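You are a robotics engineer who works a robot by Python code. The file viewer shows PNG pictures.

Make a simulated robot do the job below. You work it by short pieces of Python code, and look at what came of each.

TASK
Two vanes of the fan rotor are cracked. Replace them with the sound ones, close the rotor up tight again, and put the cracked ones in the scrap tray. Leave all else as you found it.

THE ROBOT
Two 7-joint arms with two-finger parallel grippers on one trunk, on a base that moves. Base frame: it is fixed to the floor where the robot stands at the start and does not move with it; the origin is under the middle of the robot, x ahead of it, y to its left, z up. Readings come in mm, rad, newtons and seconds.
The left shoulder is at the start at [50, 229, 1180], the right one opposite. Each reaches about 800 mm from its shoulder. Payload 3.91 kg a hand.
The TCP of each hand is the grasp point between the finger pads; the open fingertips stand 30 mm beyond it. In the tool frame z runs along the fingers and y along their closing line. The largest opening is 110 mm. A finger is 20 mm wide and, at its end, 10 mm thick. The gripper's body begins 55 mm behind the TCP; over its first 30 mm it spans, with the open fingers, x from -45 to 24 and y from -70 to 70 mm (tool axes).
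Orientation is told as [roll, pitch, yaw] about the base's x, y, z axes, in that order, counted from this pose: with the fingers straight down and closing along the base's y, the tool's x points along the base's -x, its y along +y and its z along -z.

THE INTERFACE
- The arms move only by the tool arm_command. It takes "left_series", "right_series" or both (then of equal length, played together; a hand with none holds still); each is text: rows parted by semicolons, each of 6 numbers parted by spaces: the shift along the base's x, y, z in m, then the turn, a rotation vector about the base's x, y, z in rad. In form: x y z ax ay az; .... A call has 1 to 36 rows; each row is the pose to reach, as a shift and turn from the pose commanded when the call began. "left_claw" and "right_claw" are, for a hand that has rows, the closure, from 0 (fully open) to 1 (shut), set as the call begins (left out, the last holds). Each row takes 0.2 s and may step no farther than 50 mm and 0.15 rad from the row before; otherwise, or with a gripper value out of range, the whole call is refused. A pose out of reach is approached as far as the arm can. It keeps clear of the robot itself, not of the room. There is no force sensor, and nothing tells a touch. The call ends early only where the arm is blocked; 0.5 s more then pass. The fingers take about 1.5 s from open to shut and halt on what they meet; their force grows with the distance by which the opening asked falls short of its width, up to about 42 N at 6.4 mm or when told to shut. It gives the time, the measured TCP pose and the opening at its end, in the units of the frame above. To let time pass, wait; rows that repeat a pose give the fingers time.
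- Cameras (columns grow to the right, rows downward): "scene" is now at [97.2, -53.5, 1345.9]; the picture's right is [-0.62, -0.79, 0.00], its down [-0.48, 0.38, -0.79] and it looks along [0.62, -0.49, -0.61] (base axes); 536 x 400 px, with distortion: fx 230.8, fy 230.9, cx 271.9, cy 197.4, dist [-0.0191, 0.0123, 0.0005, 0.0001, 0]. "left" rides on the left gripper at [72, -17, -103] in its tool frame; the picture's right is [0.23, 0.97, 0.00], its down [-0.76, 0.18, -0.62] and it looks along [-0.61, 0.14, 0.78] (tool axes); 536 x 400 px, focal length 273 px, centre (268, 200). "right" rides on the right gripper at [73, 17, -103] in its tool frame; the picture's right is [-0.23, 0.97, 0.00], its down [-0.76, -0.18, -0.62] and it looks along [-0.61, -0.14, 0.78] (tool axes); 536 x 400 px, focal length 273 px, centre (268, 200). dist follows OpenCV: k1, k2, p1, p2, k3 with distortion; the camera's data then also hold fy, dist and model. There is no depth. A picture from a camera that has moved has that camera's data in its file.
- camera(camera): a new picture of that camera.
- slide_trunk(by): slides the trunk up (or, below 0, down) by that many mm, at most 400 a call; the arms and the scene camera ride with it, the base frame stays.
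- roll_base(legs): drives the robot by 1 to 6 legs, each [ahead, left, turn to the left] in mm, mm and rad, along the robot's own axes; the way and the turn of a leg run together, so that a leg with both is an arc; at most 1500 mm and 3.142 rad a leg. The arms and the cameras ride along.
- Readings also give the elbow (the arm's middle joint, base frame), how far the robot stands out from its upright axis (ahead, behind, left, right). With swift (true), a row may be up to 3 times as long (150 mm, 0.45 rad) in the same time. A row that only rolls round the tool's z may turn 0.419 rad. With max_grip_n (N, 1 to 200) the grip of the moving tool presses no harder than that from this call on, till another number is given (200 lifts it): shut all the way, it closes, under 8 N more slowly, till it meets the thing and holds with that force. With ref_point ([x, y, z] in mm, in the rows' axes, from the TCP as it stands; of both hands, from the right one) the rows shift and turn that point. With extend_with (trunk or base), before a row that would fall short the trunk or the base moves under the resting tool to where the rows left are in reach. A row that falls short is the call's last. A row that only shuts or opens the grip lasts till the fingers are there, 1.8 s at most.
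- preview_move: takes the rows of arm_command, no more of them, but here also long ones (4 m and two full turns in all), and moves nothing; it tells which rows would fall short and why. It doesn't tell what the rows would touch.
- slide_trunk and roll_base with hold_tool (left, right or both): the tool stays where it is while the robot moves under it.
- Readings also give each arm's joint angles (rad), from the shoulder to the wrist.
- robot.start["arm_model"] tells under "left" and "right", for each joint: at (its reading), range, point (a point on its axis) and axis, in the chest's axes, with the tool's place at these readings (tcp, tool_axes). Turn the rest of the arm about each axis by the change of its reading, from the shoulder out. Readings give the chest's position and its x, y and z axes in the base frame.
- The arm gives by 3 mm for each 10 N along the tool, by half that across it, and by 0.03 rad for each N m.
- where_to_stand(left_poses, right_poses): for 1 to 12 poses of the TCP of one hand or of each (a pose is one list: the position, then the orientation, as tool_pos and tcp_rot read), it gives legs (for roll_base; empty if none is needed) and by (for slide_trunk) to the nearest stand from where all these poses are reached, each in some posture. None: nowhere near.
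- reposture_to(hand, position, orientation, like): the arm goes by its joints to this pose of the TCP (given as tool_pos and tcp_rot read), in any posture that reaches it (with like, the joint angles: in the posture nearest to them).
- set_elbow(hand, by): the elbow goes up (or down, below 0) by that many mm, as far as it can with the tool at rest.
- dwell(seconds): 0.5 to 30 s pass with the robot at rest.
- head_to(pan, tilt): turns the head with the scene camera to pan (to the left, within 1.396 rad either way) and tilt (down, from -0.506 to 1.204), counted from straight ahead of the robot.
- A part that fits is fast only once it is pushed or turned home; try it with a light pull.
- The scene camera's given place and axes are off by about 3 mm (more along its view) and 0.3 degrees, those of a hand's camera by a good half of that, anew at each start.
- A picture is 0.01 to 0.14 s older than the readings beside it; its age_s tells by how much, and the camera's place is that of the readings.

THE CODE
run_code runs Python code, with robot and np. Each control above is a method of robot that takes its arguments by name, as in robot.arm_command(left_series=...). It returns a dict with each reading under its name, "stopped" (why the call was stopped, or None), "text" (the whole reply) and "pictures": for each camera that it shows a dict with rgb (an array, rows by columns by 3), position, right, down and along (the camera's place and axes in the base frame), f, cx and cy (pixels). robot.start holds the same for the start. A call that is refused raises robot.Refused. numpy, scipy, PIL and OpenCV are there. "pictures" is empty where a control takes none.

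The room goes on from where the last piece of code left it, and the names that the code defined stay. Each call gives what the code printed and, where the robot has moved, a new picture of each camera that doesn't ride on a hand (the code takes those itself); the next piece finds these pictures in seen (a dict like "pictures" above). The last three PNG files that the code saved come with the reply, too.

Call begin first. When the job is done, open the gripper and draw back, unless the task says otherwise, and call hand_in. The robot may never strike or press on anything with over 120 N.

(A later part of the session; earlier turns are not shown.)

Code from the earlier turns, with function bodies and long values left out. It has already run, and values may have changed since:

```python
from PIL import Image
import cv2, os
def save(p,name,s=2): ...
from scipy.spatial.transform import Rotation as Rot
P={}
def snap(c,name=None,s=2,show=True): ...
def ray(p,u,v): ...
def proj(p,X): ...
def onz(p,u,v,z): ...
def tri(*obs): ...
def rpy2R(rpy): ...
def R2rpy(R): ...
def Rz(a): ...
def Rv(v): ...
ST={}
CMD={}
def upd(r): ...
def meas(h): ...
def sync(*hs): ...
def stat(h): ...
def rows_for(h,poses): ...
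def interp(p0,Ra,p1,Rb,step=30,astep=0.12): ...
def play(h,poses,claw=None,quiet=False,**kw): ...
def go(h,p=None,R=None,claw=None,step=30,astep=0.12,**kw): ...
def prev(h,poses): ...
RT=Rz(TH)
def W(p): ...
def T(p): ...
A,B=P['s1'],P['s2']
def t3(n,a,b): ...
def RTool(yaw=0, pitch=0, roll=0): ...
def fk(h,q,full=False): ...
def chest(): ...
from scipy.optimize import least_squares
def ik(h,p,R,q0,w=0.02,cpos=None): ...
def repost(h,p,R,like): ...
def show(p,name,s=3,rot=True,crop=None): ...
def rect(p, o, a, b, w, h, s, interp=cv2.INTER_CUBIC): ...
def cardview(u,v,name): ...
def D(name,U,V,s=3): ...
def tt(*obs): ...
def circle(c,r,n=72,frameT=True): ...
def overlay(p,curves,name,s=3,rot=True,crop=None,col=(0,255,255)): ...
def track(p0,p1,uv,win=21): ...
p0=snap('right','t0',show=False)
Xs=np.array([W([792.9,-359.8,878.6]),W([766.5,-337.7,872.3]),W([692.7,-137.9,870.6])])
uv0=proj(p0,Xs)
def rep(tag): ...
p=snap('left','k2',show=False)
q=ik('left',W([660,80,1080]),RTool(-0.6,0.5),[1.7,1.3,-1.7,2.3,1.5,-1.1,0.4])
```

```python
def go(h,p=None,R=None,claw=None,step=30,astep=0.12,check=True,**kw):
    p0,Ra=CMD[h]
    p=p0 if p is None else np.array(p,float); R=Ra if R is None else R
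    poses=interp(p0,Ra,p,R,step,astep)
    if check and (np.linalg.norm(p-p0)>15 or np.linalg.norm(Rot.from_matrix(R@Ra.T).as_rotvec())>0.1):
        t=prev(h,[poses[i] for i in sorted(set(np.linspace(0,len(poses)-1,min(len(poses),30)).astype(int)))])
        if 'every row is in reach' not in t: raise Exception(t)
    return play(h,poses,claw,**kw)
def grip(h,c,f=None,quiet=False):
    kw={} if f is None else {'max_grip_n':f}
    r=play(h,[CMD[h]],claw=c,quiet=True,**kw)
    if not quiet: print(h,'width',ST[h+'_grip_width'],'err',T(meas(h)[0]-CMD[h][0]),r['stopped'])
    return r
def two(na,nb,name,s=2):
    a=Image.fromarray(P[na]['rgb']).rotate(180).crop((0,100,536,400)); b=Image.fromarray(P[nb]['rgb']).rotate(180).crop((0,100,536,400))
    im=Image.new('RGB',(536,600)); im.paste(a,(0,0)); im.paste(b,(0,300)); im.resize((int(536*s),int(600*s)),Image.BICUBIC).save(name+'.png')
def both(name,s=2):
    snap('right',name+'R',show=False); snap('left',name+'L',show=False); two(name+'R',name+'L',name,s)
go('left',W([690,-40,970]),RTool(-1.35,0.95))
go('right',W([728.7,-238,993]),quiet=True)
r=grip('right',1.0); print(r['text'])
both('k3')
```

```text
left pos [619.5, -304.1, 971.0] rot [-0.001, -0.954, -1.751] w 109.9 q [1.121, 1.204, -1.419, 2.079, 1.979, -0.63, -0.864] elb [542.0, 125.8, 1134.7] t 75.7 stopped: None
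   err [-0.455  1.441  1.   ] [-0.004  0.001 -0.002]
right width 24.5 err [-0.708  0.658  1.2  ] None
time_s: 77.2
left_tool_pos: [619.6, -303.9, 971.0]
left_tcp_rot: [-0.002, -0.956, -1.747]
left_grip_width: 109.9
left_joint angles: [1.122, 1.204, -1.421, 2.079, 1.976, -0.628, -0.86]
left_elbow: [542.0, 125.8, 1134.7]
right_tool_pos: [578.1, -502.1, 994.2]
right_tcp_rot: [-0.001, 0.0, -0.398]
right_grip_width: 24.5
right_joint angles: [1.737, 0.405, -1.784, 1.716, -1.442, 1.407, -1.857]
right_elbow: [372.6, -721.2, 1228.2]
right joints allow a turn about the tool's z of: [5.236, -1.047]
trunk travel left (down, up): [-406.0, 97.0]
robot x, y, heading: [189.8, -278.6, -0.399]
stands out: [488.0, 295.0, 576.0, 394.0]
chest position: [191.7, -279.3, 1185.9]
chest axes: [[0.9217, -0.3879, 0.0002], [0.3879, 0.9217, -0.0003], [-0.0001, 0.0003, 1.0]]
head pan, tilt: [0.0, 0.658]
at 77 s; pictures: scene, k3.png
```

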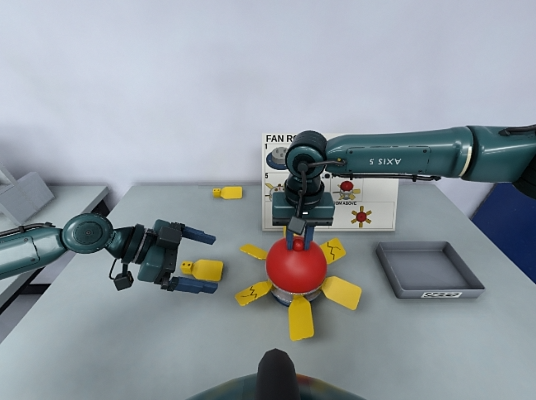

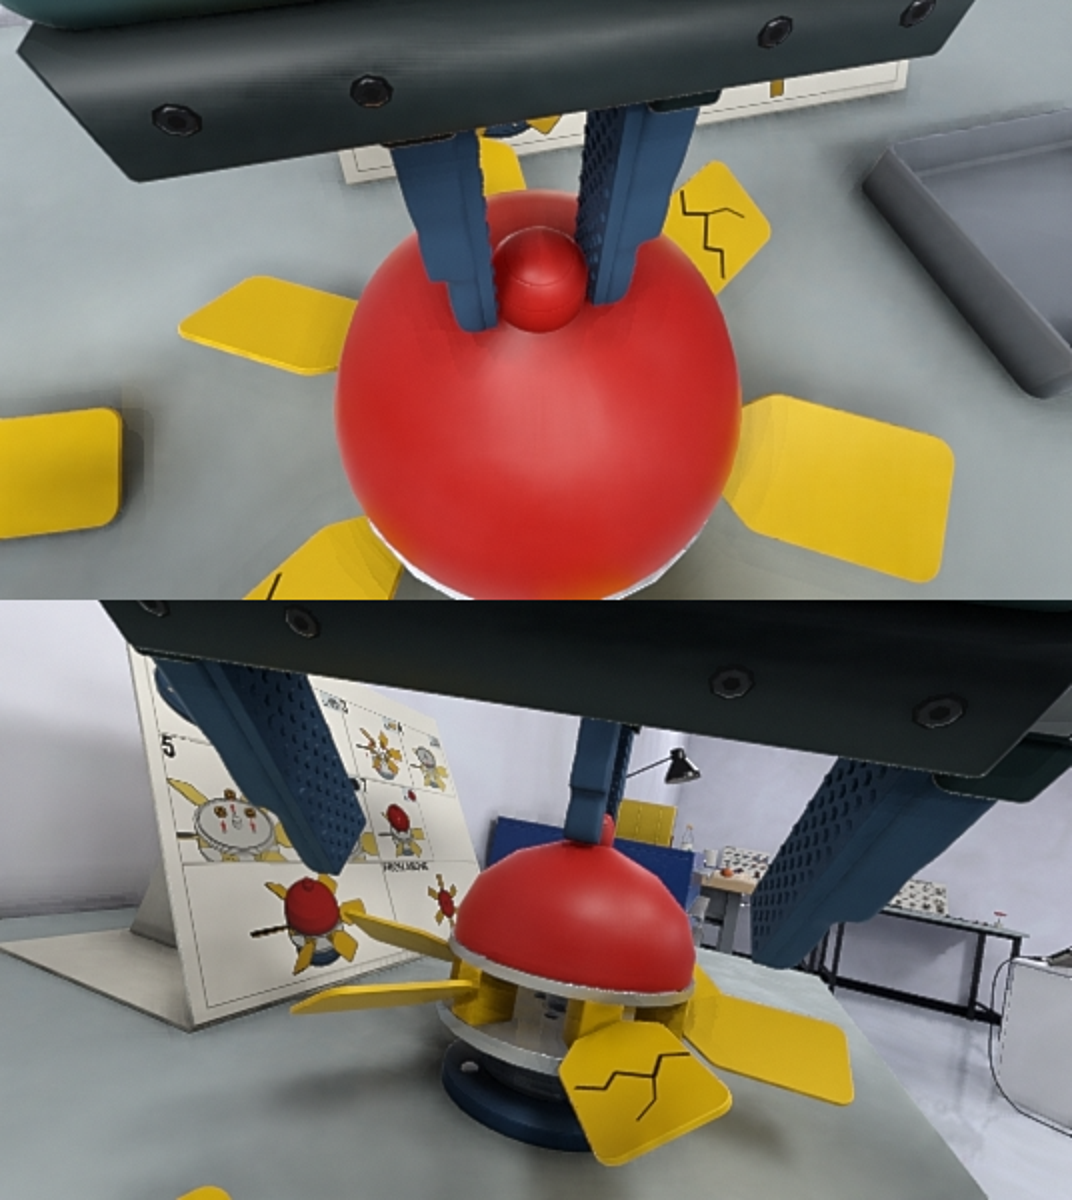

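```python
SPIN=np.array([728.7,-238,993])
for dz in (2,4,7):
    go('right',W(SPIN+[0,0,dz]),quiet=True); print(dz,T(meas('right')[0])-SPIN,ST['right_grip_width'])
both('k4')
```

```text
2 [-0.669  0.566  1.2  ] 24.5
4 [-0.63   0.474  1.2  ] 24.5
7 [-1.459  0.123  7.2  ] 24.5
at 79 s; pictures: scene, k4.png
```

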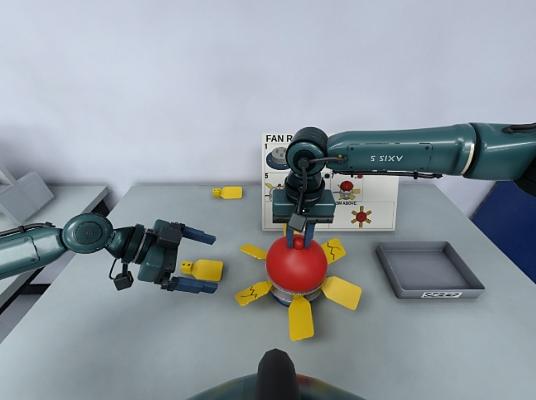

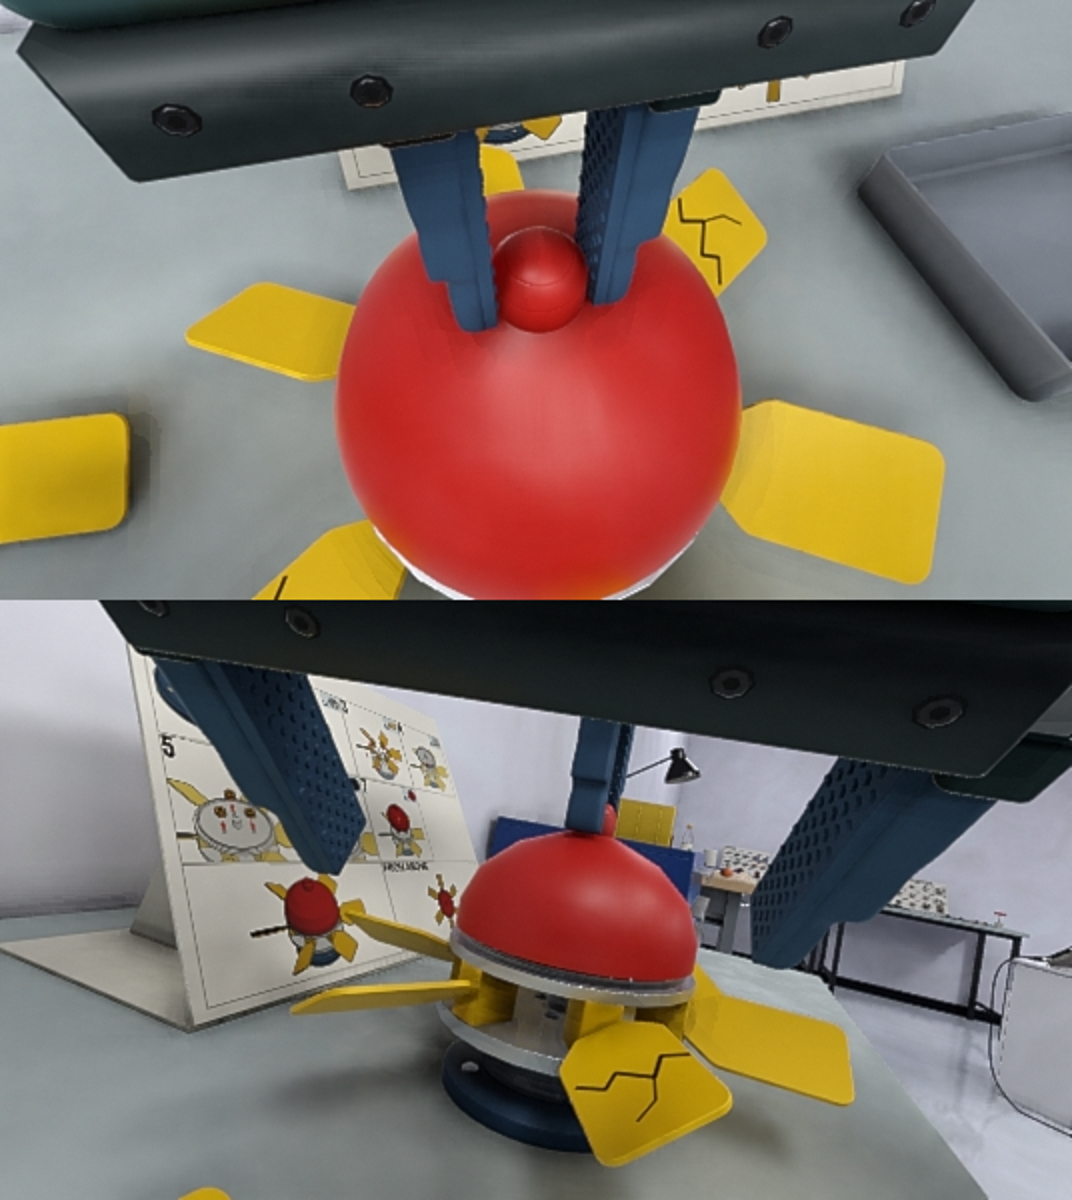

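```python
print(T(onz(B,1600/3,838/3,822)),T(onz(B,131/3,869/3,822)), T(onz(B,1097/3,684/3,822)),T(onz(B,1277/3,680/3,822)))
go('right',W(SPIN+[0,0,20]),step=5,quiet=True)
go('right',W(SPIN+[0,0,80]),step=15,quiet=True)
both('k5')
go('right',W([595,-620,1070]),step=20)
go('right',W([595,-620,935]),step=20)
p=snap('right','k6',show=False); show(p,'k6',2)
```

```text
[ 501.707 -851.589  822.   ] [485.612 372.941 822.   ] [ 686.998 -485.955  822.   ] [ 690.571 -680.626  822.   ]
right pos [305.9, -804.7, 1069.8] rot [0.001, 0.0, -0.398] w 24.5 q [1.895, 1.677, -1.604, 2.086, -1.456, 1.838, -2.716] elb [17.5, -792.6, 1179.0] t 85.4 stopped: None
   err [-0.692 -1.938 -0.2  ] [ 0.001 -0.     0.002]
right pos [307.4, -803.5, 934.0] rot [0.001, 0.002, -0.398] w 24.5 q [1.621, 1.695, -1.822, 2.103, -1.679, 1.4, -2.723] elb [10.7, -788.9, 1177.1] t 87.2 stopped: None
   err [ 0.808 -0.738 -1.   ] [0.002 0.001 0.002]
at 87 s; pictures: scene, k5.png, k6.png
```

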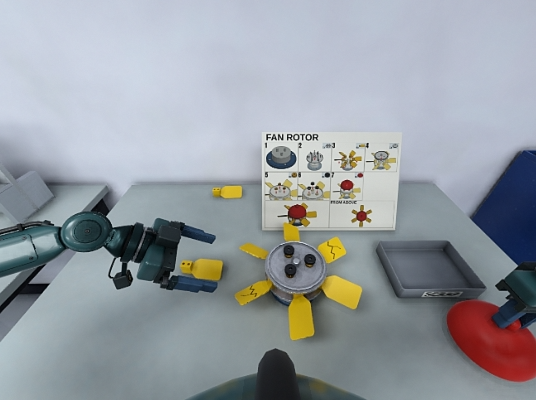

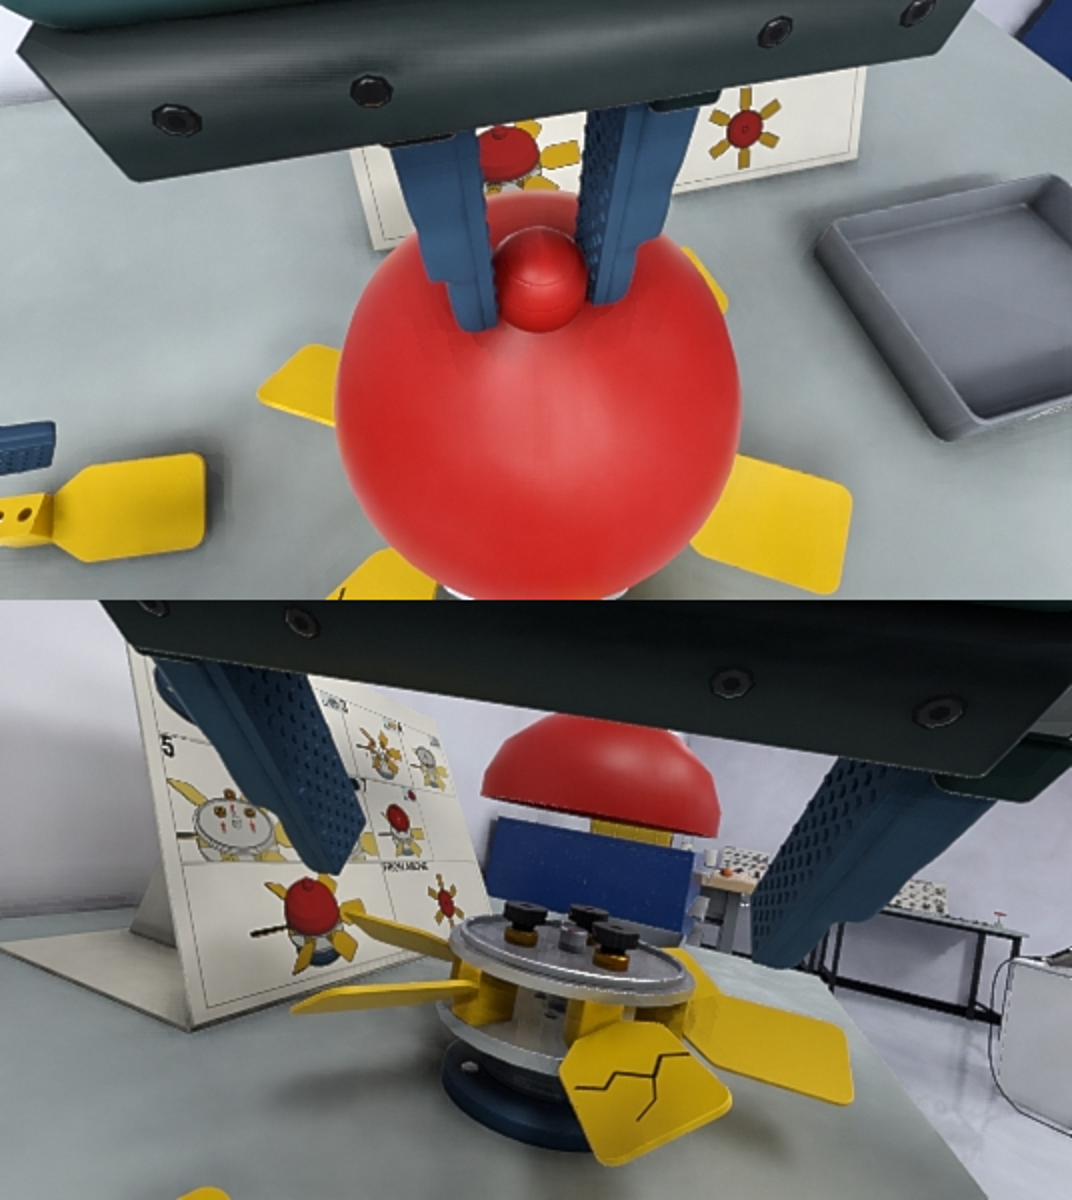

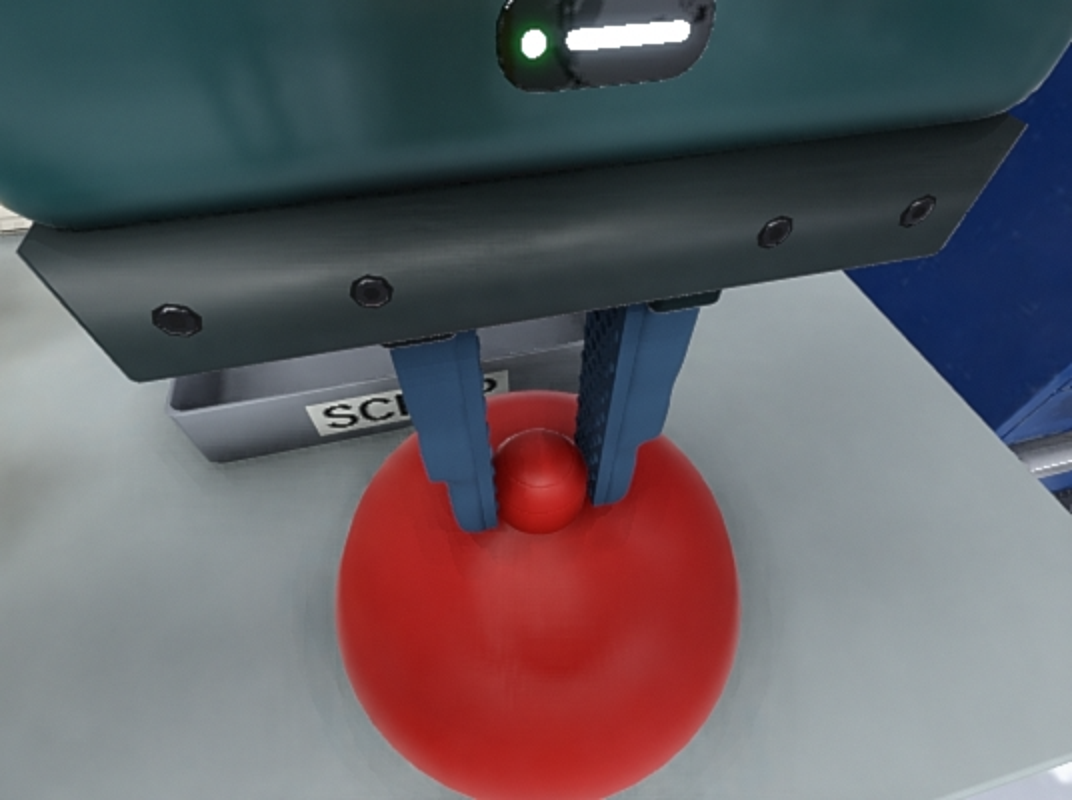

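```python
def lower(h,zs,tol=2.0,verbose=True):
    p=CMD[h][0].copy()
    for z in zs:
        p[2]=z; go(h,p.copy(),quiet=True,check=False)
        e=T(meas(h)[0]-p)
        if verbose: print('  z',round(z,1),'meas',round(meas(h)[0][2],1),'err',e)
        if e[2]>tol: return True
    return False
lower('right',np.arange(926,905,-2.0),2.5)
```

```text
z 926.0 meas 926.6 err [ 0.04 -1.87  0.6 ]
  z 924.0 meas 923.4 err [ 0.561 -0.022 -0.6  ]
  z 922.0 meas 922.9 err [ 0.387 -0.638  0.9  ]
  z 920.0 meas 920.2 err [-0.297 -0.818  0.2  ]
  z 918.0 meas 917.5 err [ 0.054 -1.647 -0.5  ]
  z 916.0 meas 916.3 err [-0.523  1.257  0.3  ]
  z 914.0 meas 915.8 err [-1.257 -1.116  1.8  ]
  z 912.0 meas 915.8 err [-1.31  -1.247  3.8  ]
at 91 s; pictures: scene
```

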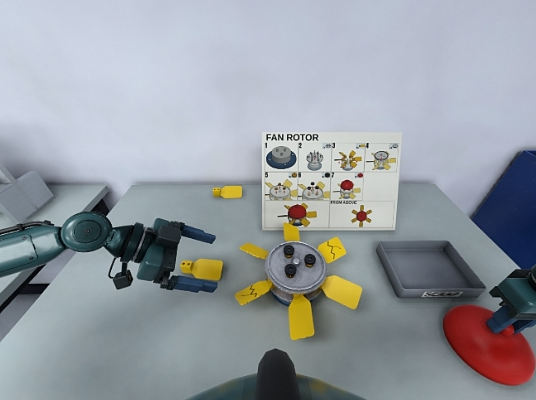

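```python
SPIN_PARK=np.array([595,-620,915.5])
go('right',W(SPIN_PARK),quiet=True); grip('right',0.5)
snap('right','spinpark',show=False)
go('right',W([595,-620,1000]),quiet=True)
go('right',W([729,-238,1000]),quiet=True)
go('right',W([735,-238,975]),quiet=True,claw=0.0); grip('right',0.0)
p=snap('right','n1',show=False); show(p,'n1')
go('right',W([690,-238,960]),RTool(0,0.6),quiet=True)
p=snap('right','n2',show=False); show(p,'n2')
```

```text
right width 54.6 err [ 0.674 -1.059 -0.3  ] None
right width 110.0 err [-0.303 -0.307 -1.   ] None
at 100 s; pictures: scene, n1.png, n2.png
```

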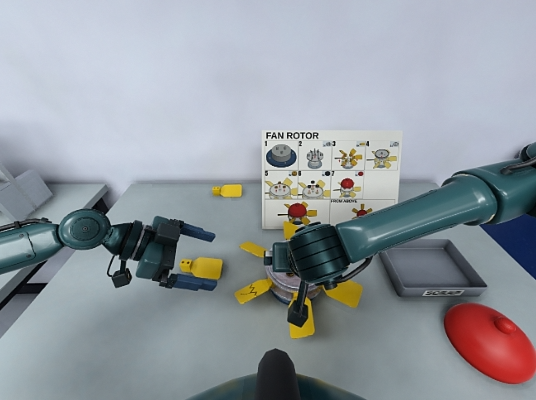

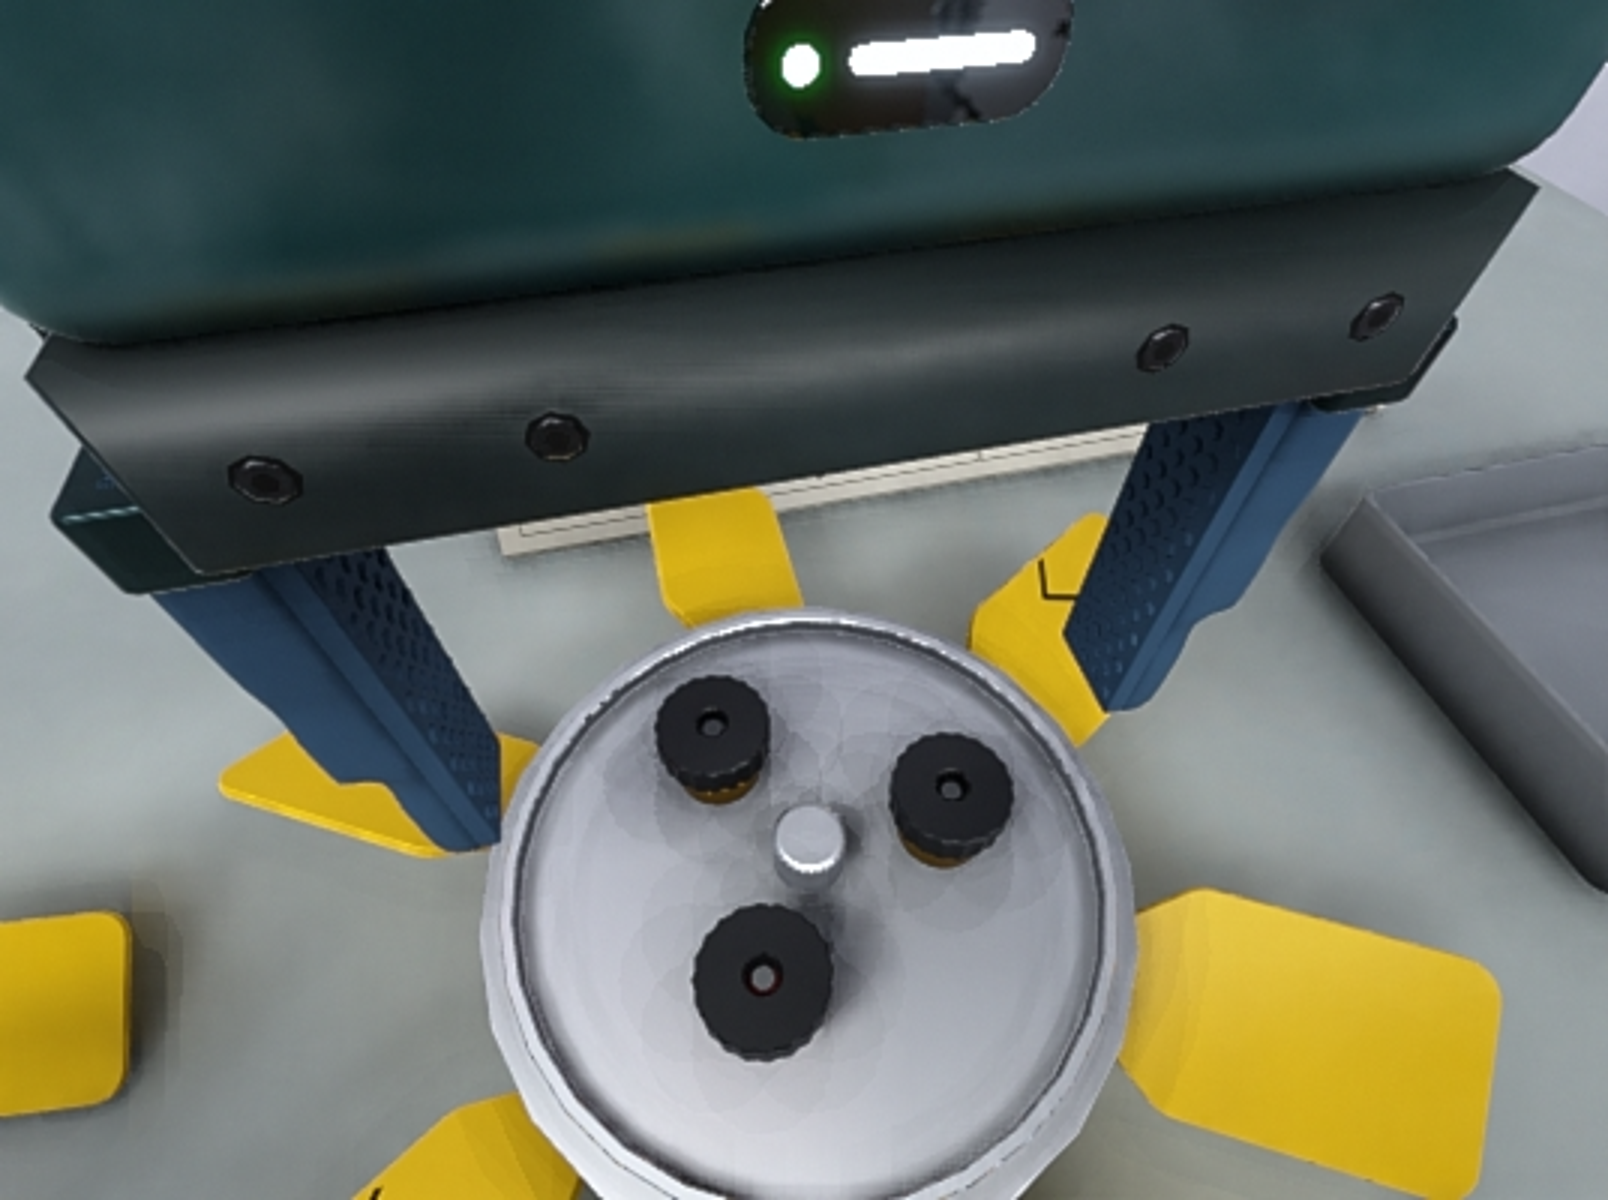

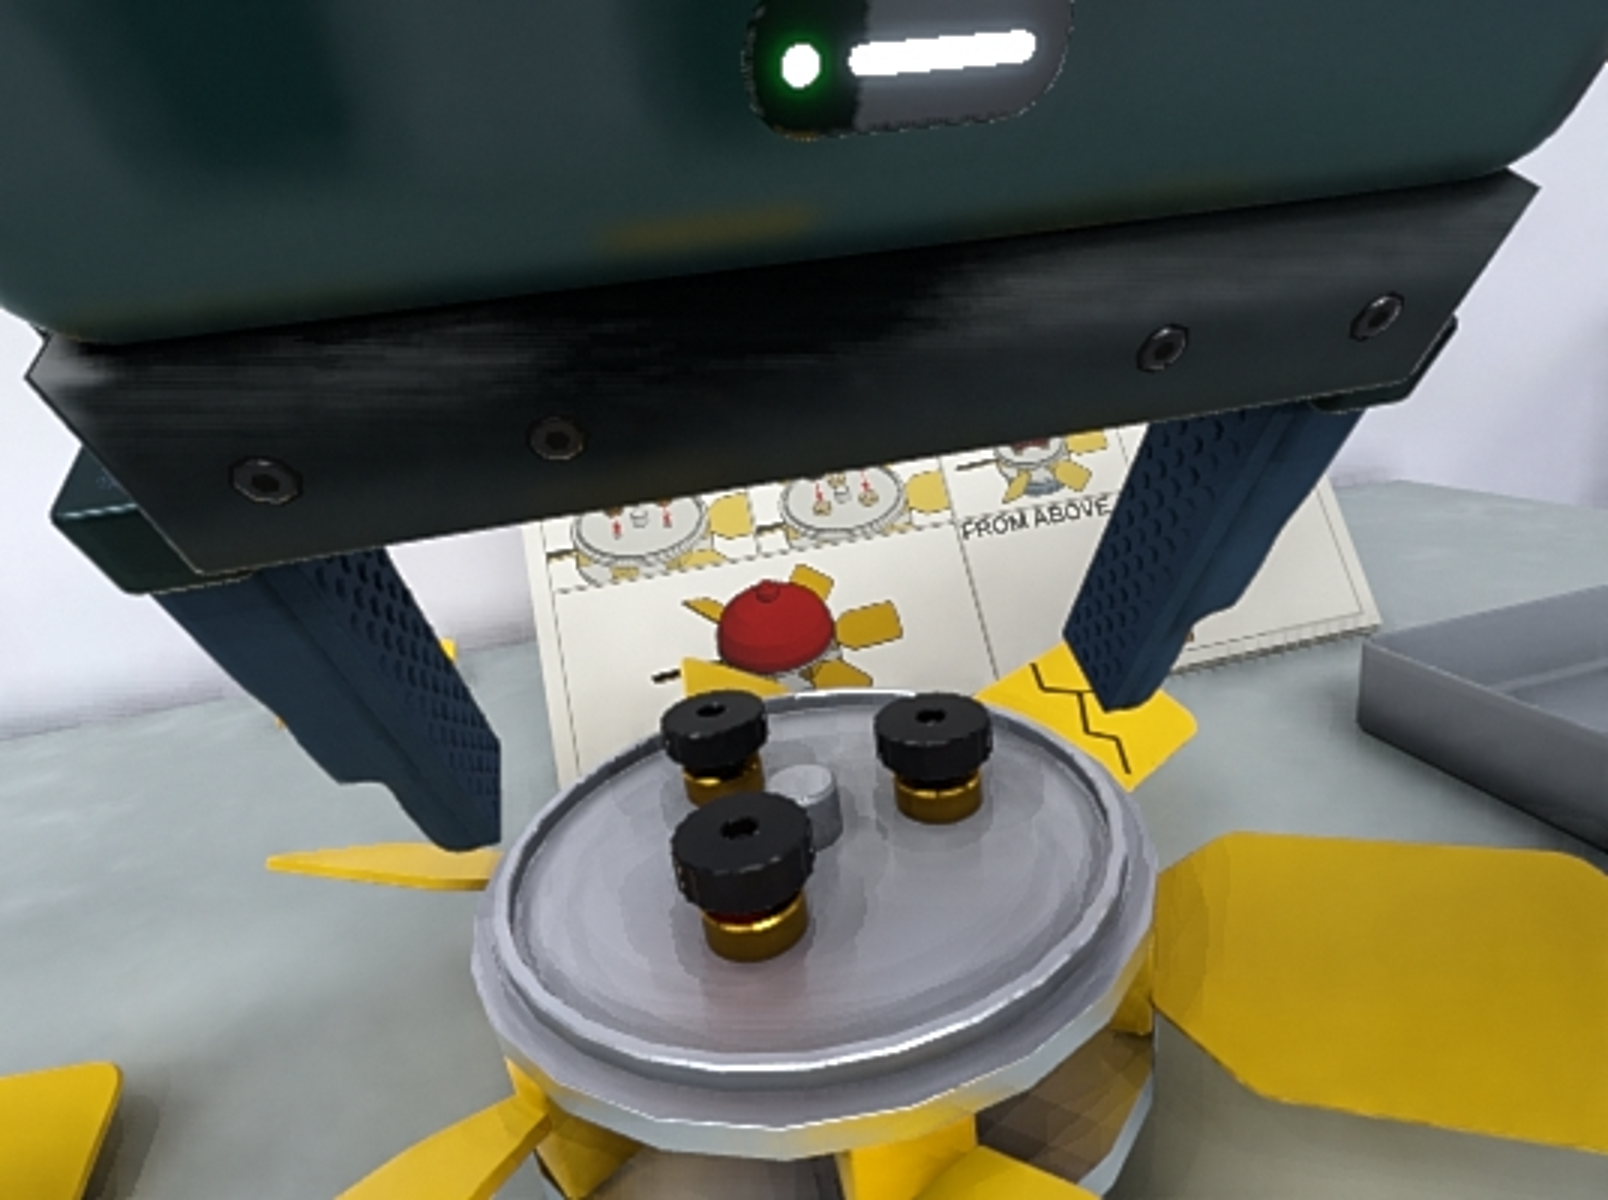

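```python
tt(D('n1',712,722),D('n2',711,710)); tt(D('n1',952,785),D('n2',930,716)); tt(D('n1',762,977),D('n2',740,827)); tt(D('n1',811,838),D('n2',803,779))
go('right',W([680,-238,955]),RTool(0,0.9),quiet=True)
p=snap('right','n3',show=False); show(p,'n3',6,crop=(180,40,380,190))
go('right',W([700,-238,975]),RTool(0,0.4),quiet=True)
go('right',W([729,-285,955]),RTool(1.4,0.8),quiet=True)
p=snap('right','n4',show=False); show(p,'n4',6,crop=(180,40,380,190))
```

```text
[ 755.937 -223.388  921.559] [0.0, 0.0]
[ 729.993 -269.873  921.303] [0.3, 0.3]
[ 702.218 -224.095  921.741] [0.3, 0.3]
[ 728.639 -239.613  913.432] [0.4, 0.4]
Traceback (most recent call last):
  File "code27", line 6, in <module>
    go('right',W([729,-285,955]),RTool(1.4,0.8),quiet=True)
    ~~^^^^^^^^^^^^^^^^^^^^^^^^^^^^^^^^^^^^^^^^^^^^^^^^^^^^^
  File "code22", line 8, in go
    if 'every row is in reach' not in t: raise Exception(t)
                                         ^^^^^^^^^^^^^^^^^^
Exception: right hand would fall short: row 11, 12, 13 (row 11: joint 7 at its end (1 is at the shoulder); short by 4.0 mm and 0.105 rad; another posture of the arm reaches the last pose; with extend_with the robot looks for a place from which the rows are in reach)
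at 102 s; pictures: scene, n3.png
```

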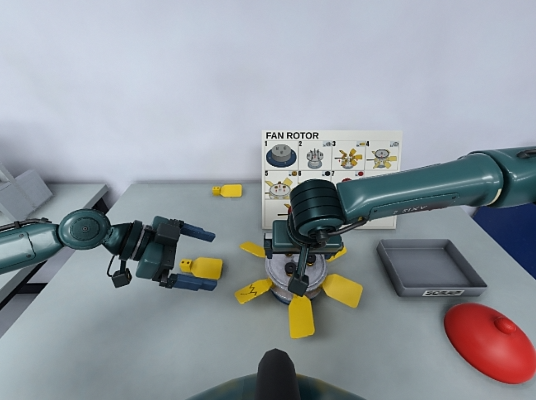

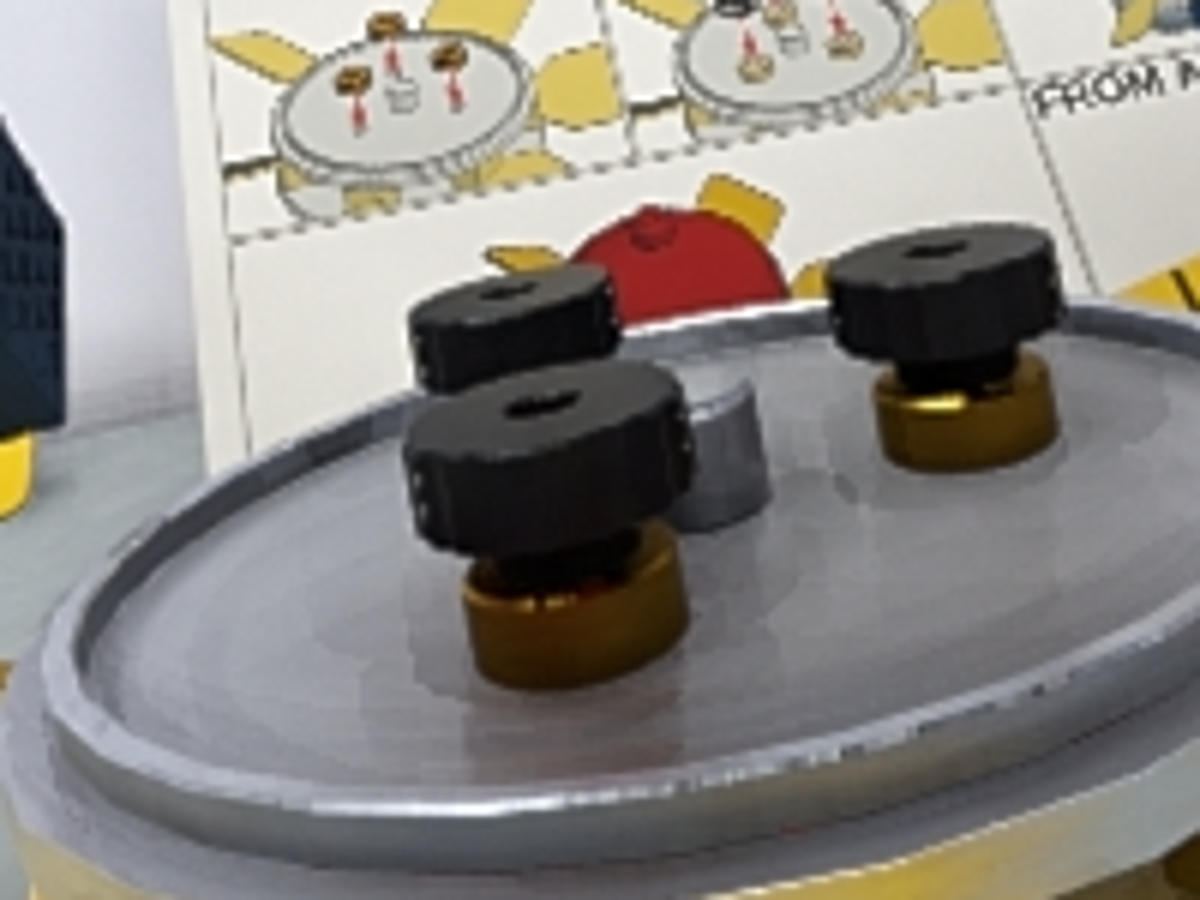

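```python
def shot(h,name=None):
    p=dict(snap(h,show=False)); p['cmd']=(CMD[h][0].copy(),CMD[h][1].copy()); p['meas']=meas(h); p['h']=h; p['w']=ST[h+'_grip_width']
    if name: P[name]=p
    return p
YAW={'right':0.0}
def turn(h,yaw,p=None,astep=0.3,**kw):
    # pure vertical-tool move with unwrapped yaw
    p0=CMD[h][0]; p1=p0 if p is None else np.array(p,float); y0=YAW[h]
    pure=np.linalg.norm(p1-p0)<1e-6
    n=int(max(1,np.ceil(abs(yaw-y0)/(astep if pure else min(astep,0.14))),np.ceil(np.linalg.norm(p1-p0)/30)))
    poses=[(p0+(p1-p0)*i/n,RTool(y0+(yaw-y0)*i/n)) for i in range(1,n+1)]
    m=int(2.8/max(abs(yaw-y0)/n,0.08))
    for i in range(0,n,m):
        r=play(h,poses[i:i+m],quiet=True,**kw)
        ea=np.linalg.norm(Rot.from_matrix(meas(h)[1]@CMD[h][1].T).as_rotvec())
        if r['stopped'] or ea>0.1: print('turn trouble',ea,r['text']); raise Exception('turn')
    YAW[h]=yaw
    return r
go('right',W([729.4,-239,965]),RTool(0,0),quiet=True)
CAL=[]
for y in [0.9,0,-0.9,-1.8,-2.7,-3.6,-4.5]:
    turn('right',y); upd(robot.dwell(seconds=0.5)); CAL.append(shot('right')); print(y,ST['right_joint angles'],T(meas('right')[0]))
ims=[cv2.resize(p['rgb'][30:180,190:350],None,fx=2.5,fy=2.5,interpolation=cv2.INTER_CUBIC)[::-1,::-1] for p in CAL]
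ims.append(ims[0]*0)
Image.fromarray(np.vstack([np.hstack(ims[:4]),np.hstack(ims[4:])])).save('cal.png')
```

```text
0.9 [1.618, 0.419, -1.709, 1.707, -1.541, 1.447, -2.758] [ 728.481 -239.524  964.2  ]
0 [1.614, 0.421, -1.703, 1.712, -1.546, 1.449, -1.854] [ 727.811 -239.481  964.8  ]
-0.9 [1.642, 0.419, -1.723, 1.714, -1.524, 1.438, -0.953] [ 727.68  -239.428  965.   ]
-1.8 [1.662, 0.415, -1.744, 1.716, -1.508, 1.424, -0.052] [ 727.666 -239.651  965.   ]
-2.7 [1.681, 0.412, -1.768, 1.714, -1.491, 1.405, 0.846] [ 727.719 -239.52   964.5  ]
-3.6 [1.686, 0.412, -1.777, 1.71, -1.487, 1.398, 1.74] [ 730.166 -241.2    964.2  ]
-4.5 [1.703, 0.407, -1.801, 1.712, -1.477, 1.377, 2.642] [ 729.554 -240.265  965.9  ]
at 114 s; pictures: scene, cal.png
```

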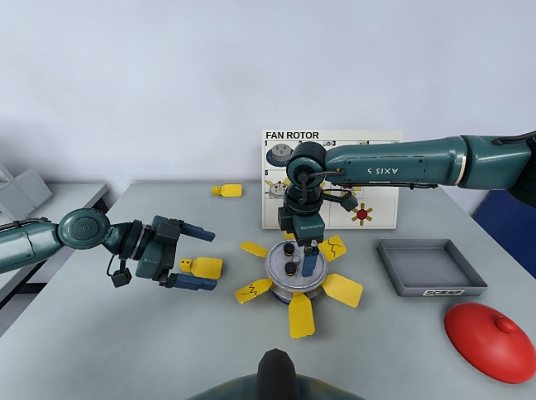

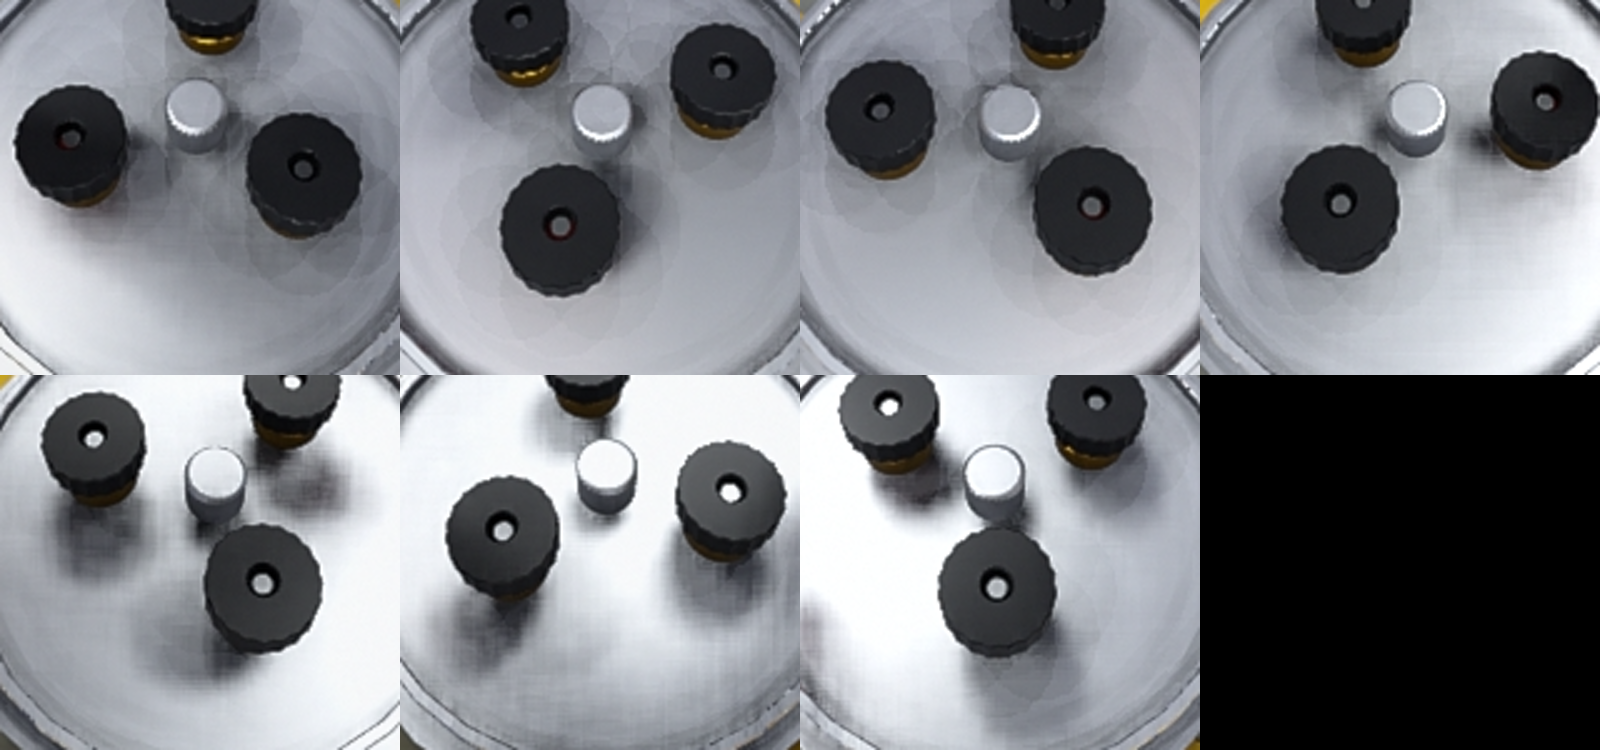

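```python
for y,pp in [(-4.5,[729.4,-239,1030]),(-3.0,[729.4,-239,1030]),(-1.5,[729.4,-239,1030]),(0,[729.4,-239,1030]),(0,[770,-200,990]),(0,[770,-280,990]),(0,[790,-239,965])]:
    turn('right',y,W(pp)); upd(robot.dwell(seconds=0.5)); CAL.append(shot('right'))
for yaw,pit,rol,pp in [(0,-0.3,0,[745,-239,965]),(0,-0.2,0.3,[745,-239,985]),(0,-0.2,-0.3,[745,-239,985]),(0,0.15,0,[750,-239,975])]:
    go('right',W(pp),RTool(yaw,pit,rol),quiet=True); upd(robot.dwell(seconds=0.5)); CAL.append(shot('right'))
go('right',W([729.4,-239,975]),RTool(0),quiet=True)
def campose(p): return np.array(p['position'],float),np.stack([p['right'],p['down'],p['along']],1)
ts=[];Rs=[]
for p in CAL:
    c,Rc=campose(p); pm,Rm=p['meas']; ts.append(Rm.T@(c-pm)); Rs.append(Rm.T@Rc)
print(np.mean(ts,0),np.std(ts,0)); HE0={'right':(np.mean(ts,0),Rot.from_matrix(Rs).mean().as_matrix())}; print(HE0)
STUD=np.array([W([755.9,-223.4,919]),W([730.0,-269.9,919]),W([702.2,-224.1,919])])
def blob(p,uv,rad=6):
    g=cv2.cvtColor(p['rgb'],cv2.COLOR_RGB2GRAY).astype(float)
    s=8; u0,v0=int(uv[0])-rad-3,int(uv[1])-rad-3; n=2*rad+7
    if u0<0 or v0<0: return None
    c=cv2.resize(g[v0:v0+n,u0:u0+n],None,fx=s,fy=s,interpolation=cv2.INTER_CUBIC)
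    b=cv2.GaussianBlur(c,(0,0),1.5*s)-cv2.GaussianBlur(c,(0,0),4*s)
    yy,xx=np.mgrid[:n*s,:n*s]; m=np.hypot((xx+.5)/s+u0-uv[0],(yy+.5)/s+v0-uv[1])<rad-2
    j=np.unravel_index(np.argmax(np.where(m,b,-1e9)),b.shape)
    near=np.hypot(xx-j[1],yy-j[0])<5.5*s
    hi=np.median(c[np.hypot(xx-j[1],yy-j[0])<1.5*s]); lo=np.percentile(c[near],15)
    k,lab=cv2.connectedComponents(((c>(hi+lo)/2)&near).astype(np.uint8))
    mm=lab==lab[j]
    return np.array([(xx[mm].mean()+.5)/s+u0,(yy[mm].mean()+.5)/s+v0]),2*np.sqrt(mm.sum()/np.pi)/s
OBS=[]
for i,p in enumerate(CAL):
    out=[]
    for k in range(3):
        uv=proj(p,STUD[k])[0]; b=blob(p,uv)
        if b is None: continue
        d=np.linalg.norm(STUD[k]-p['position'])
        out.append((np.round(b[0]-uv,1),round(b[1]*d/272.8,1))); OBS.append((i,k,b[0],b[1]*d/272.8))
    print(i,out)
```

```text
[  72.212   17.153 -102.9  ] [0.781 0.906 0.838]
{'right': (array([  72.212,   17.153, -102.9  ]), array([[-0.228, -0.761, -0.607],
       [ 0.974, -0.178, -0.142],
       [-0.   , -0.623,  0.782]]))}
0 [(array([3.7, 0.3]), np.float64(4.0)), (array([4.8, 0.9]), np.float64(4.3)), (array([3.2, 1.4]), np.float64(4.4))]
1 [(array([-0.4, -2.5]), np.float64(5.8)), (array([ 0. , -1.4]), np.float64(4.4)), (array([-0.2, -0.1]), np.float64(4.6))]
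2 [(array([-3.8, -0.8]), np.float64(4.2)), (array([-3. , -2.7]), np.float64(5.7)), (array([-2.7, -0.4]), np.float64(4.5))]
3 [(array([-4.1,  1.9]), np.float64(4.5)), (array([-3.5,  0.9]), np.float64(4.0)), (array([-2.4,  0.9]), np.float64(4.4))]
4 [(array([-3.3,  3.7]), np.float64(4.6)), (array([-4. ,  2.7]), np.float64(4.3)), (array([-2.7,  1.4]), np.float64(4.2))]
5 [(array([0.5, 4.7]), np.float64(4.4)), (array([-1.6,  5.5]), np.float64(4.3)), (array([-1.2,  2.5]), np.float64(4.0))]
6 [(array([3.5, 2.2]), np.float64(4.0)), (array([3.7, 4.2]), np.float64(4.5)), (array([1.5, 2.3]), np.float64(4.4))]
7 [(array([2.2, 3.2]), np.float64(4.4)), (array([2.4, 4.5]), np.float64(5.0)), (array([0.9, 3.3]), np.float64(4.7))]
8 [(array([-2.5,  3.4]), np.float64(4.8)), (array([-3.2,  3.1]), np.float64(4.6)), (array([-2.3,  1.6]), np.float64(4.5))]
9 [(array([-3.1,  0.3]), np.float64(4.7)), (array([-2.7, -0. ]), np.float64(4.0)), (array([-2.,  0.]), np.float64(4.8))]
10 [(array([ 1.2, -1.8]), np.float64(4.4)), (array([ 1.1, -1.8]), np.float64(4.4)), (array([ 1.4, -0.9]), np.float64(5.0))]
11 [(array([ 0.7, -0. ]), np.float64(4.4)), (array([ 1.9, -0.7]), np.float64(5.6)), (array([1.6, 1.6]), np.float64(5.6))]
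12 [(array([ 2.1, -3.1]), np.float64(5.0)), (array([ 2.4, -3.6]), np.float64(5.0))]
13 [(array([-1. , -0.2]), np.float64(4.7)), (array([-0.,  0.]), np.float64(5.0))]
14 [(array([ 2. , -2.1]), np.float64(4.2)), (array([ 2.6, -2.3]), np.float64(4.3)), (array([ 2.7, -0.9]), np.float64(4.9))]
15 [(array([ 1.5, -1.7]), np.float64(4.2)), (array([ 2.4, -2. ]), np.float64(4.5)), (array([ 2.2, -0.4]), np.float64(4.9))]
16 [(array([ 2.2, -1.9]), np.float64(4.3)), (array([ 2.3, -2.2]), np.float64(4.3)), (array([ 2.8, -1.4]), np.float64(5.0))]
17 [(array([ 1.6, -1.6]), np.float64(5.2)), (array([ 1.8, -1.2]), np.float64(4.8)), (array([ 2.5, -0. ]), np.float64(5.1))]
at 133 s; pictures: scene
```

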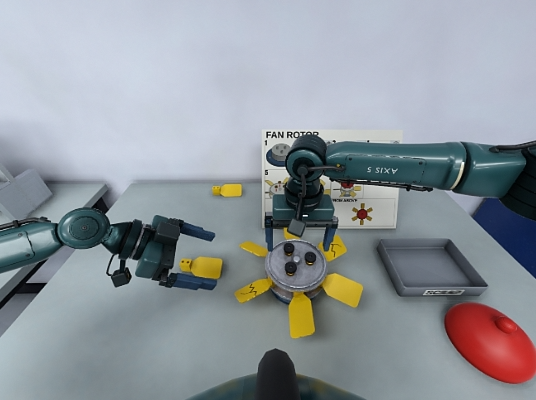

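```python
F=272.8
def prior(p):
    t0,Rh=HE0[p['h']]; c,Rc=campose(p)
    R2=Rc@Rh.T; p2=c-R2@t0
    pm,Rm=p['meas']; pc,Rcm=p['cmd']
    Ra=Rot.from_matrix([R2,Rm,Rcm]).mean([1,1,1]).as_matrix()
    p2=c-Ra@t0
    return (p2+pm+0.6*pc)/2.6,Ra
def pj(tool,he,X):
    pt,Rt=tool; c=pt+Rt@he[0]; Rc=Rt@he[1]
    x=(np.atleast_2d(X)-c)@Rc
    return np.stack([268+F*x[:,0]/x[:,2],200+F*x[:,1]/x[:,2]],1)
PR=[prior(p) for p in CAL]
ob=[o for o in OBS if o[3]<5.3]
def res(x):
    he=(HE0['right'][0]+x[:3],Rv(x[3:6])@HE0['right'][1]); S_=STUD+x[6:15].reshape(3,3); d=x[15:].reshape(-1,6)
    r=[x[:3]/2,x[3:6]/0.003,(d[:,:3]/0.4).ravel(),(d[:,3:]/0.0015).ravel(),[(S_[0,2]-S_[1,2])/.05,(S_[0,2]-S_[2,2])/.05]]
    for i,k,uv,_ in ob:
        r.append((pj((PR[i][0]+d[i,:3],Rv(d[i,3:])@PR[i][1]),he,S_[k])[0]-uv)/0.2)
    return np.concatenate(r)
s=least_squares(res,np.zeros(15+6*len(CAL)),loss='soft_l1',x_scale=np.r_[[1]*3,[.003]*3,[1]*9,([1]*3+[.003]*3)*len(CAL)])
x=s.x; print(x[:6]); STUD=STUD+x[6:15].reshape(3,3); print(STUD@RT, T(STUD.mean(0)),np.linalg.norm(STUD-STUD.mean(0),axis=1))
print(np.sqrt(np.diag(np.linalg.inv(s.jac.T@s.jac)))[:15])
print(np.std(res(x)[-2*len(ob):])*.2)
HE={'right':(HE0['right'][0]+x[:3],Rv(x[3:6])@HE0['right'][1])}
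d=x[15:].reshape(-1,6)
for i,p in enumerate(CAL): print(i,'true-cmd',T(PR[i][0]+d[i,:3]-p['cmd'][0]),1000*Rot.from_matrix(Rv(d[i,3:])@PR[i][1]@p['cmd'][1].T).as_rotvec())
```

```text
[ 2.361  0.805 -2.137  0.    -0.001  0.002]
[[ 754.014 -221.816  918.57 ]
 [ 727.637 -268.618  918.573]
 [ 700.321 -222.347  918.581]] [ 727.324 -237.594  918.575] [31.005 31.026 31.01 ]
[0.502 0.424 0.956 0.002 0.002 0.003 0.174 0.16  0.899 0.193 0.184 0.899 0.228 0.203 0.899]
2.901151723966751
0 true-cmd [-0.077 -0.612 -0.234] [1.348 1.223 0.661]
1 true-cmd [-0.705 -0.393  0.476] [ 1.859 -0.103  0.585]
2 true-cmd [-0.561 -0.259  0.031] [ 0.876 -0.492  1.174]
3 true-cmd [-0.327 -0.443  0.25 ] [-0.374 -1.207  1.165]
4 true-cmd [-0.279 -0.48  -0.229] [-0.723 -0.464 -1.14 ]
5 true-cmd [ 0.631 -1.002 -0.631] [ 0.59  -0.326  1.138]
6 true-cmd [ 0.771 -0.865  0.02 ] [-0.436 -2.827  0.539]
7 true-cmd [ 1.435 -0.309 -0.306] [-1.165 -2.757  0.566]
8 true-cmd [ 0.702 -0.137 -0.355] [1.889 0.797 1.743]
9 true-cmd [ 0.385  0.222 -0.176] [-1.161  1.726 -0.485]
10 true-cmd [-0.123  0.052  0.09 ] [-1.262 -2.006  2.289]
11 true-cmd [0.041 0.296 0.004] [-0.083 -0.261  1.363]
12 true-cmd [-0.152 -1.145 -0.877] [-1.495 -0.238  3.011]
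13 true-cmd [-0.312 -1.498 -0.68 ] [-0.855 -0.387  1.828]
14 true-cmd [ 1.274 -0.444 -0.021] [-0.246  0.14   1.461]
15 true-cmd [-0.989  0.398 -0.629] [-0.575  2.356 -0.252]
16 true-cmd [ 0.273 -0.093  0.326] [ 3.056 -0.837  2.701]
17 true-cmd [-0.038 -0.056  0.783] [-1.625  2.075  1.458]
at 133 s; pictures: none, as the robot has not moved
```

```python
def setpose(p,tool):
    he=HE[p['h']]; p['tool']=tool; p['position']=tool[0]+tool[1]@he[0]; Rc=tool[1]@he[1]
    p['right'],p['down'],p['along']=Rc[:,0],Rc[:,1],Rc[:,2]; return p
def fix(p):
    q=dict(p); q['raw']=p; return setpose(q,prior(p))
def refine(p,X,uv,sp=0.45,sa=0.0016,su=0.25):
    t0=prior(p['raw'])
    def f(d): return np.r_[d[:3]/sp,d[3:]/sa,((pj((t0[0]+d[:3],Rv(d[3:])@t0[1]),HE[p['h']],X)-uv)/su).ravel()]
    s=least_squares(f,np.zeros(6),x_scale=[1,1,1,.003,.003,.003],loss='soft_l1'); d=s.x
    p['res']=f(d)[6:]*su
    return setpose(p,(t0[0]+d[:3],Rv(d[3:])@t0[1]))
def look(h,name=None,wait=0.5):
    if wait: upd(robot.dwell(seconds=wait))
    p=fix(shot(h))
    if name: P[name]=p
    return p
def refstud(p,ks=(0,1,2)):
    X=[];U=[]
    for k in ks:
        b=blob(p,proj(p,STUD[k])[0])
        if b is not None and 3.5<b[1]*np.linalg.norm(STUD[k]-p['position'])/F<5.6: X.append(STUD[k]);U.append(b[0])
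    if X: refine(p,np.array(X),np.array(U))
    p['n']=len(X); return p
def zoom(p,curves,center,half=40,s=10,col=(0,255,255),gamma=1.0,hw=None):
    uv=proj(p,center)[0] if len(center)==3 else np.array(center); hw=hw or half
    u0,v0=int(round(uv[0]))-hw,int(round(uv[1]))-half
    M=np.array([[s,0,-u0*s+(s-1)/2],[0,s,-v0*s+(s-1)/2]],float)
    src=p['rgb'] if gamma==1 else (255*(p['rgb']/255.)**gamma).astype(np.uint8)
    im=cv2.warpAffine(src,M,(2*hw*s,2*half*s),flags=cv2.INTER_CUBIC)
    for c in curves:
        w=(proj(p,c)-[u0,v0])*s-0.5
        if len(w)==1: cv2.drawMarker(im,tuple(int(t) for t in np.round(w[0])),col,cv2.MARKER_CROSS,11,1)
        else: cv2.polylines(im,[np.round(w*16).astype(np.int32)],False,col,1,cv2.LINE_AA,4)
    return np.ascontiguousarray(im[::-1,::-1])
def out(ims,name,cols=None):
    cols=cols or len(ims); ims=list(ims)
    while len(ims)%cols: ims.append(ims[0]*0)
    Image.fromarray(np.vstack([np.hstack(ims[i:i+cols]) for i in range(0,len(ims),cols)])).save(name+'.png')
def circ(c,r,z=None):
    c=np.array(c,float)
    if z is not None: c[2]=z
    return circle(c,r,frameT=False)
def fingers(p,w=None):
    w=p['w'] if w is None else w; pt,Rt=p['tool']; o=[]
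    for sg in (1,-1):
        o.append(np.array([[10,sg*w/2,0],[10,sg*w/2,30],[-10,sg*w/2,30],[-10,sg*w/2,0]])@Rt.T+pt)
        o.append(np.array([[10,sg*w/2,30],[10,sg*(w/2+10),30],[10,sg*(w/2+10),15]])@Rt.T+pt)
    return o
CEN=STUD.mean(0)
go('right',W([700,-238,955]),RTool(0,0.6),quiet=True,claw=0.0)
p=refstud(look('right','n5')); print(p['n'])
cur=[]
for k in range(3): cur+=[circ(STUD[k],13,920.5),circ(STUD[k],13,911.5),circ(STUD[k],10,905.5),circ(STUD[k],10,897.5)]
cur+=[circ(CEN,7.5,912.5),circ(CEN,7.5,897.5),circ(CEN,70,897.5)]
out([zoom(p,cur,CEN-[0,0,10],55,9,hw=85,gamma=0.7)],'z1')
go('right',W([729.4,-239,975]),RTool(0),quiet=True,claw=0.7); grip('right',0.7)
p=refstud(look('right','n6')); print(p['n'],p['res'])
out([zoom(p,cur+fingers(p),CEN+[0,0,10],65,8,hw=85,gamma=0.7)],'z2')
```

```text
1
right width 33.3 err [-0.565 -0.591  0.2  ] None
2 [ 0.002 -0.275  0.03   0.107]
at 138 s; pictures: scene, z1.png, z2.png
```

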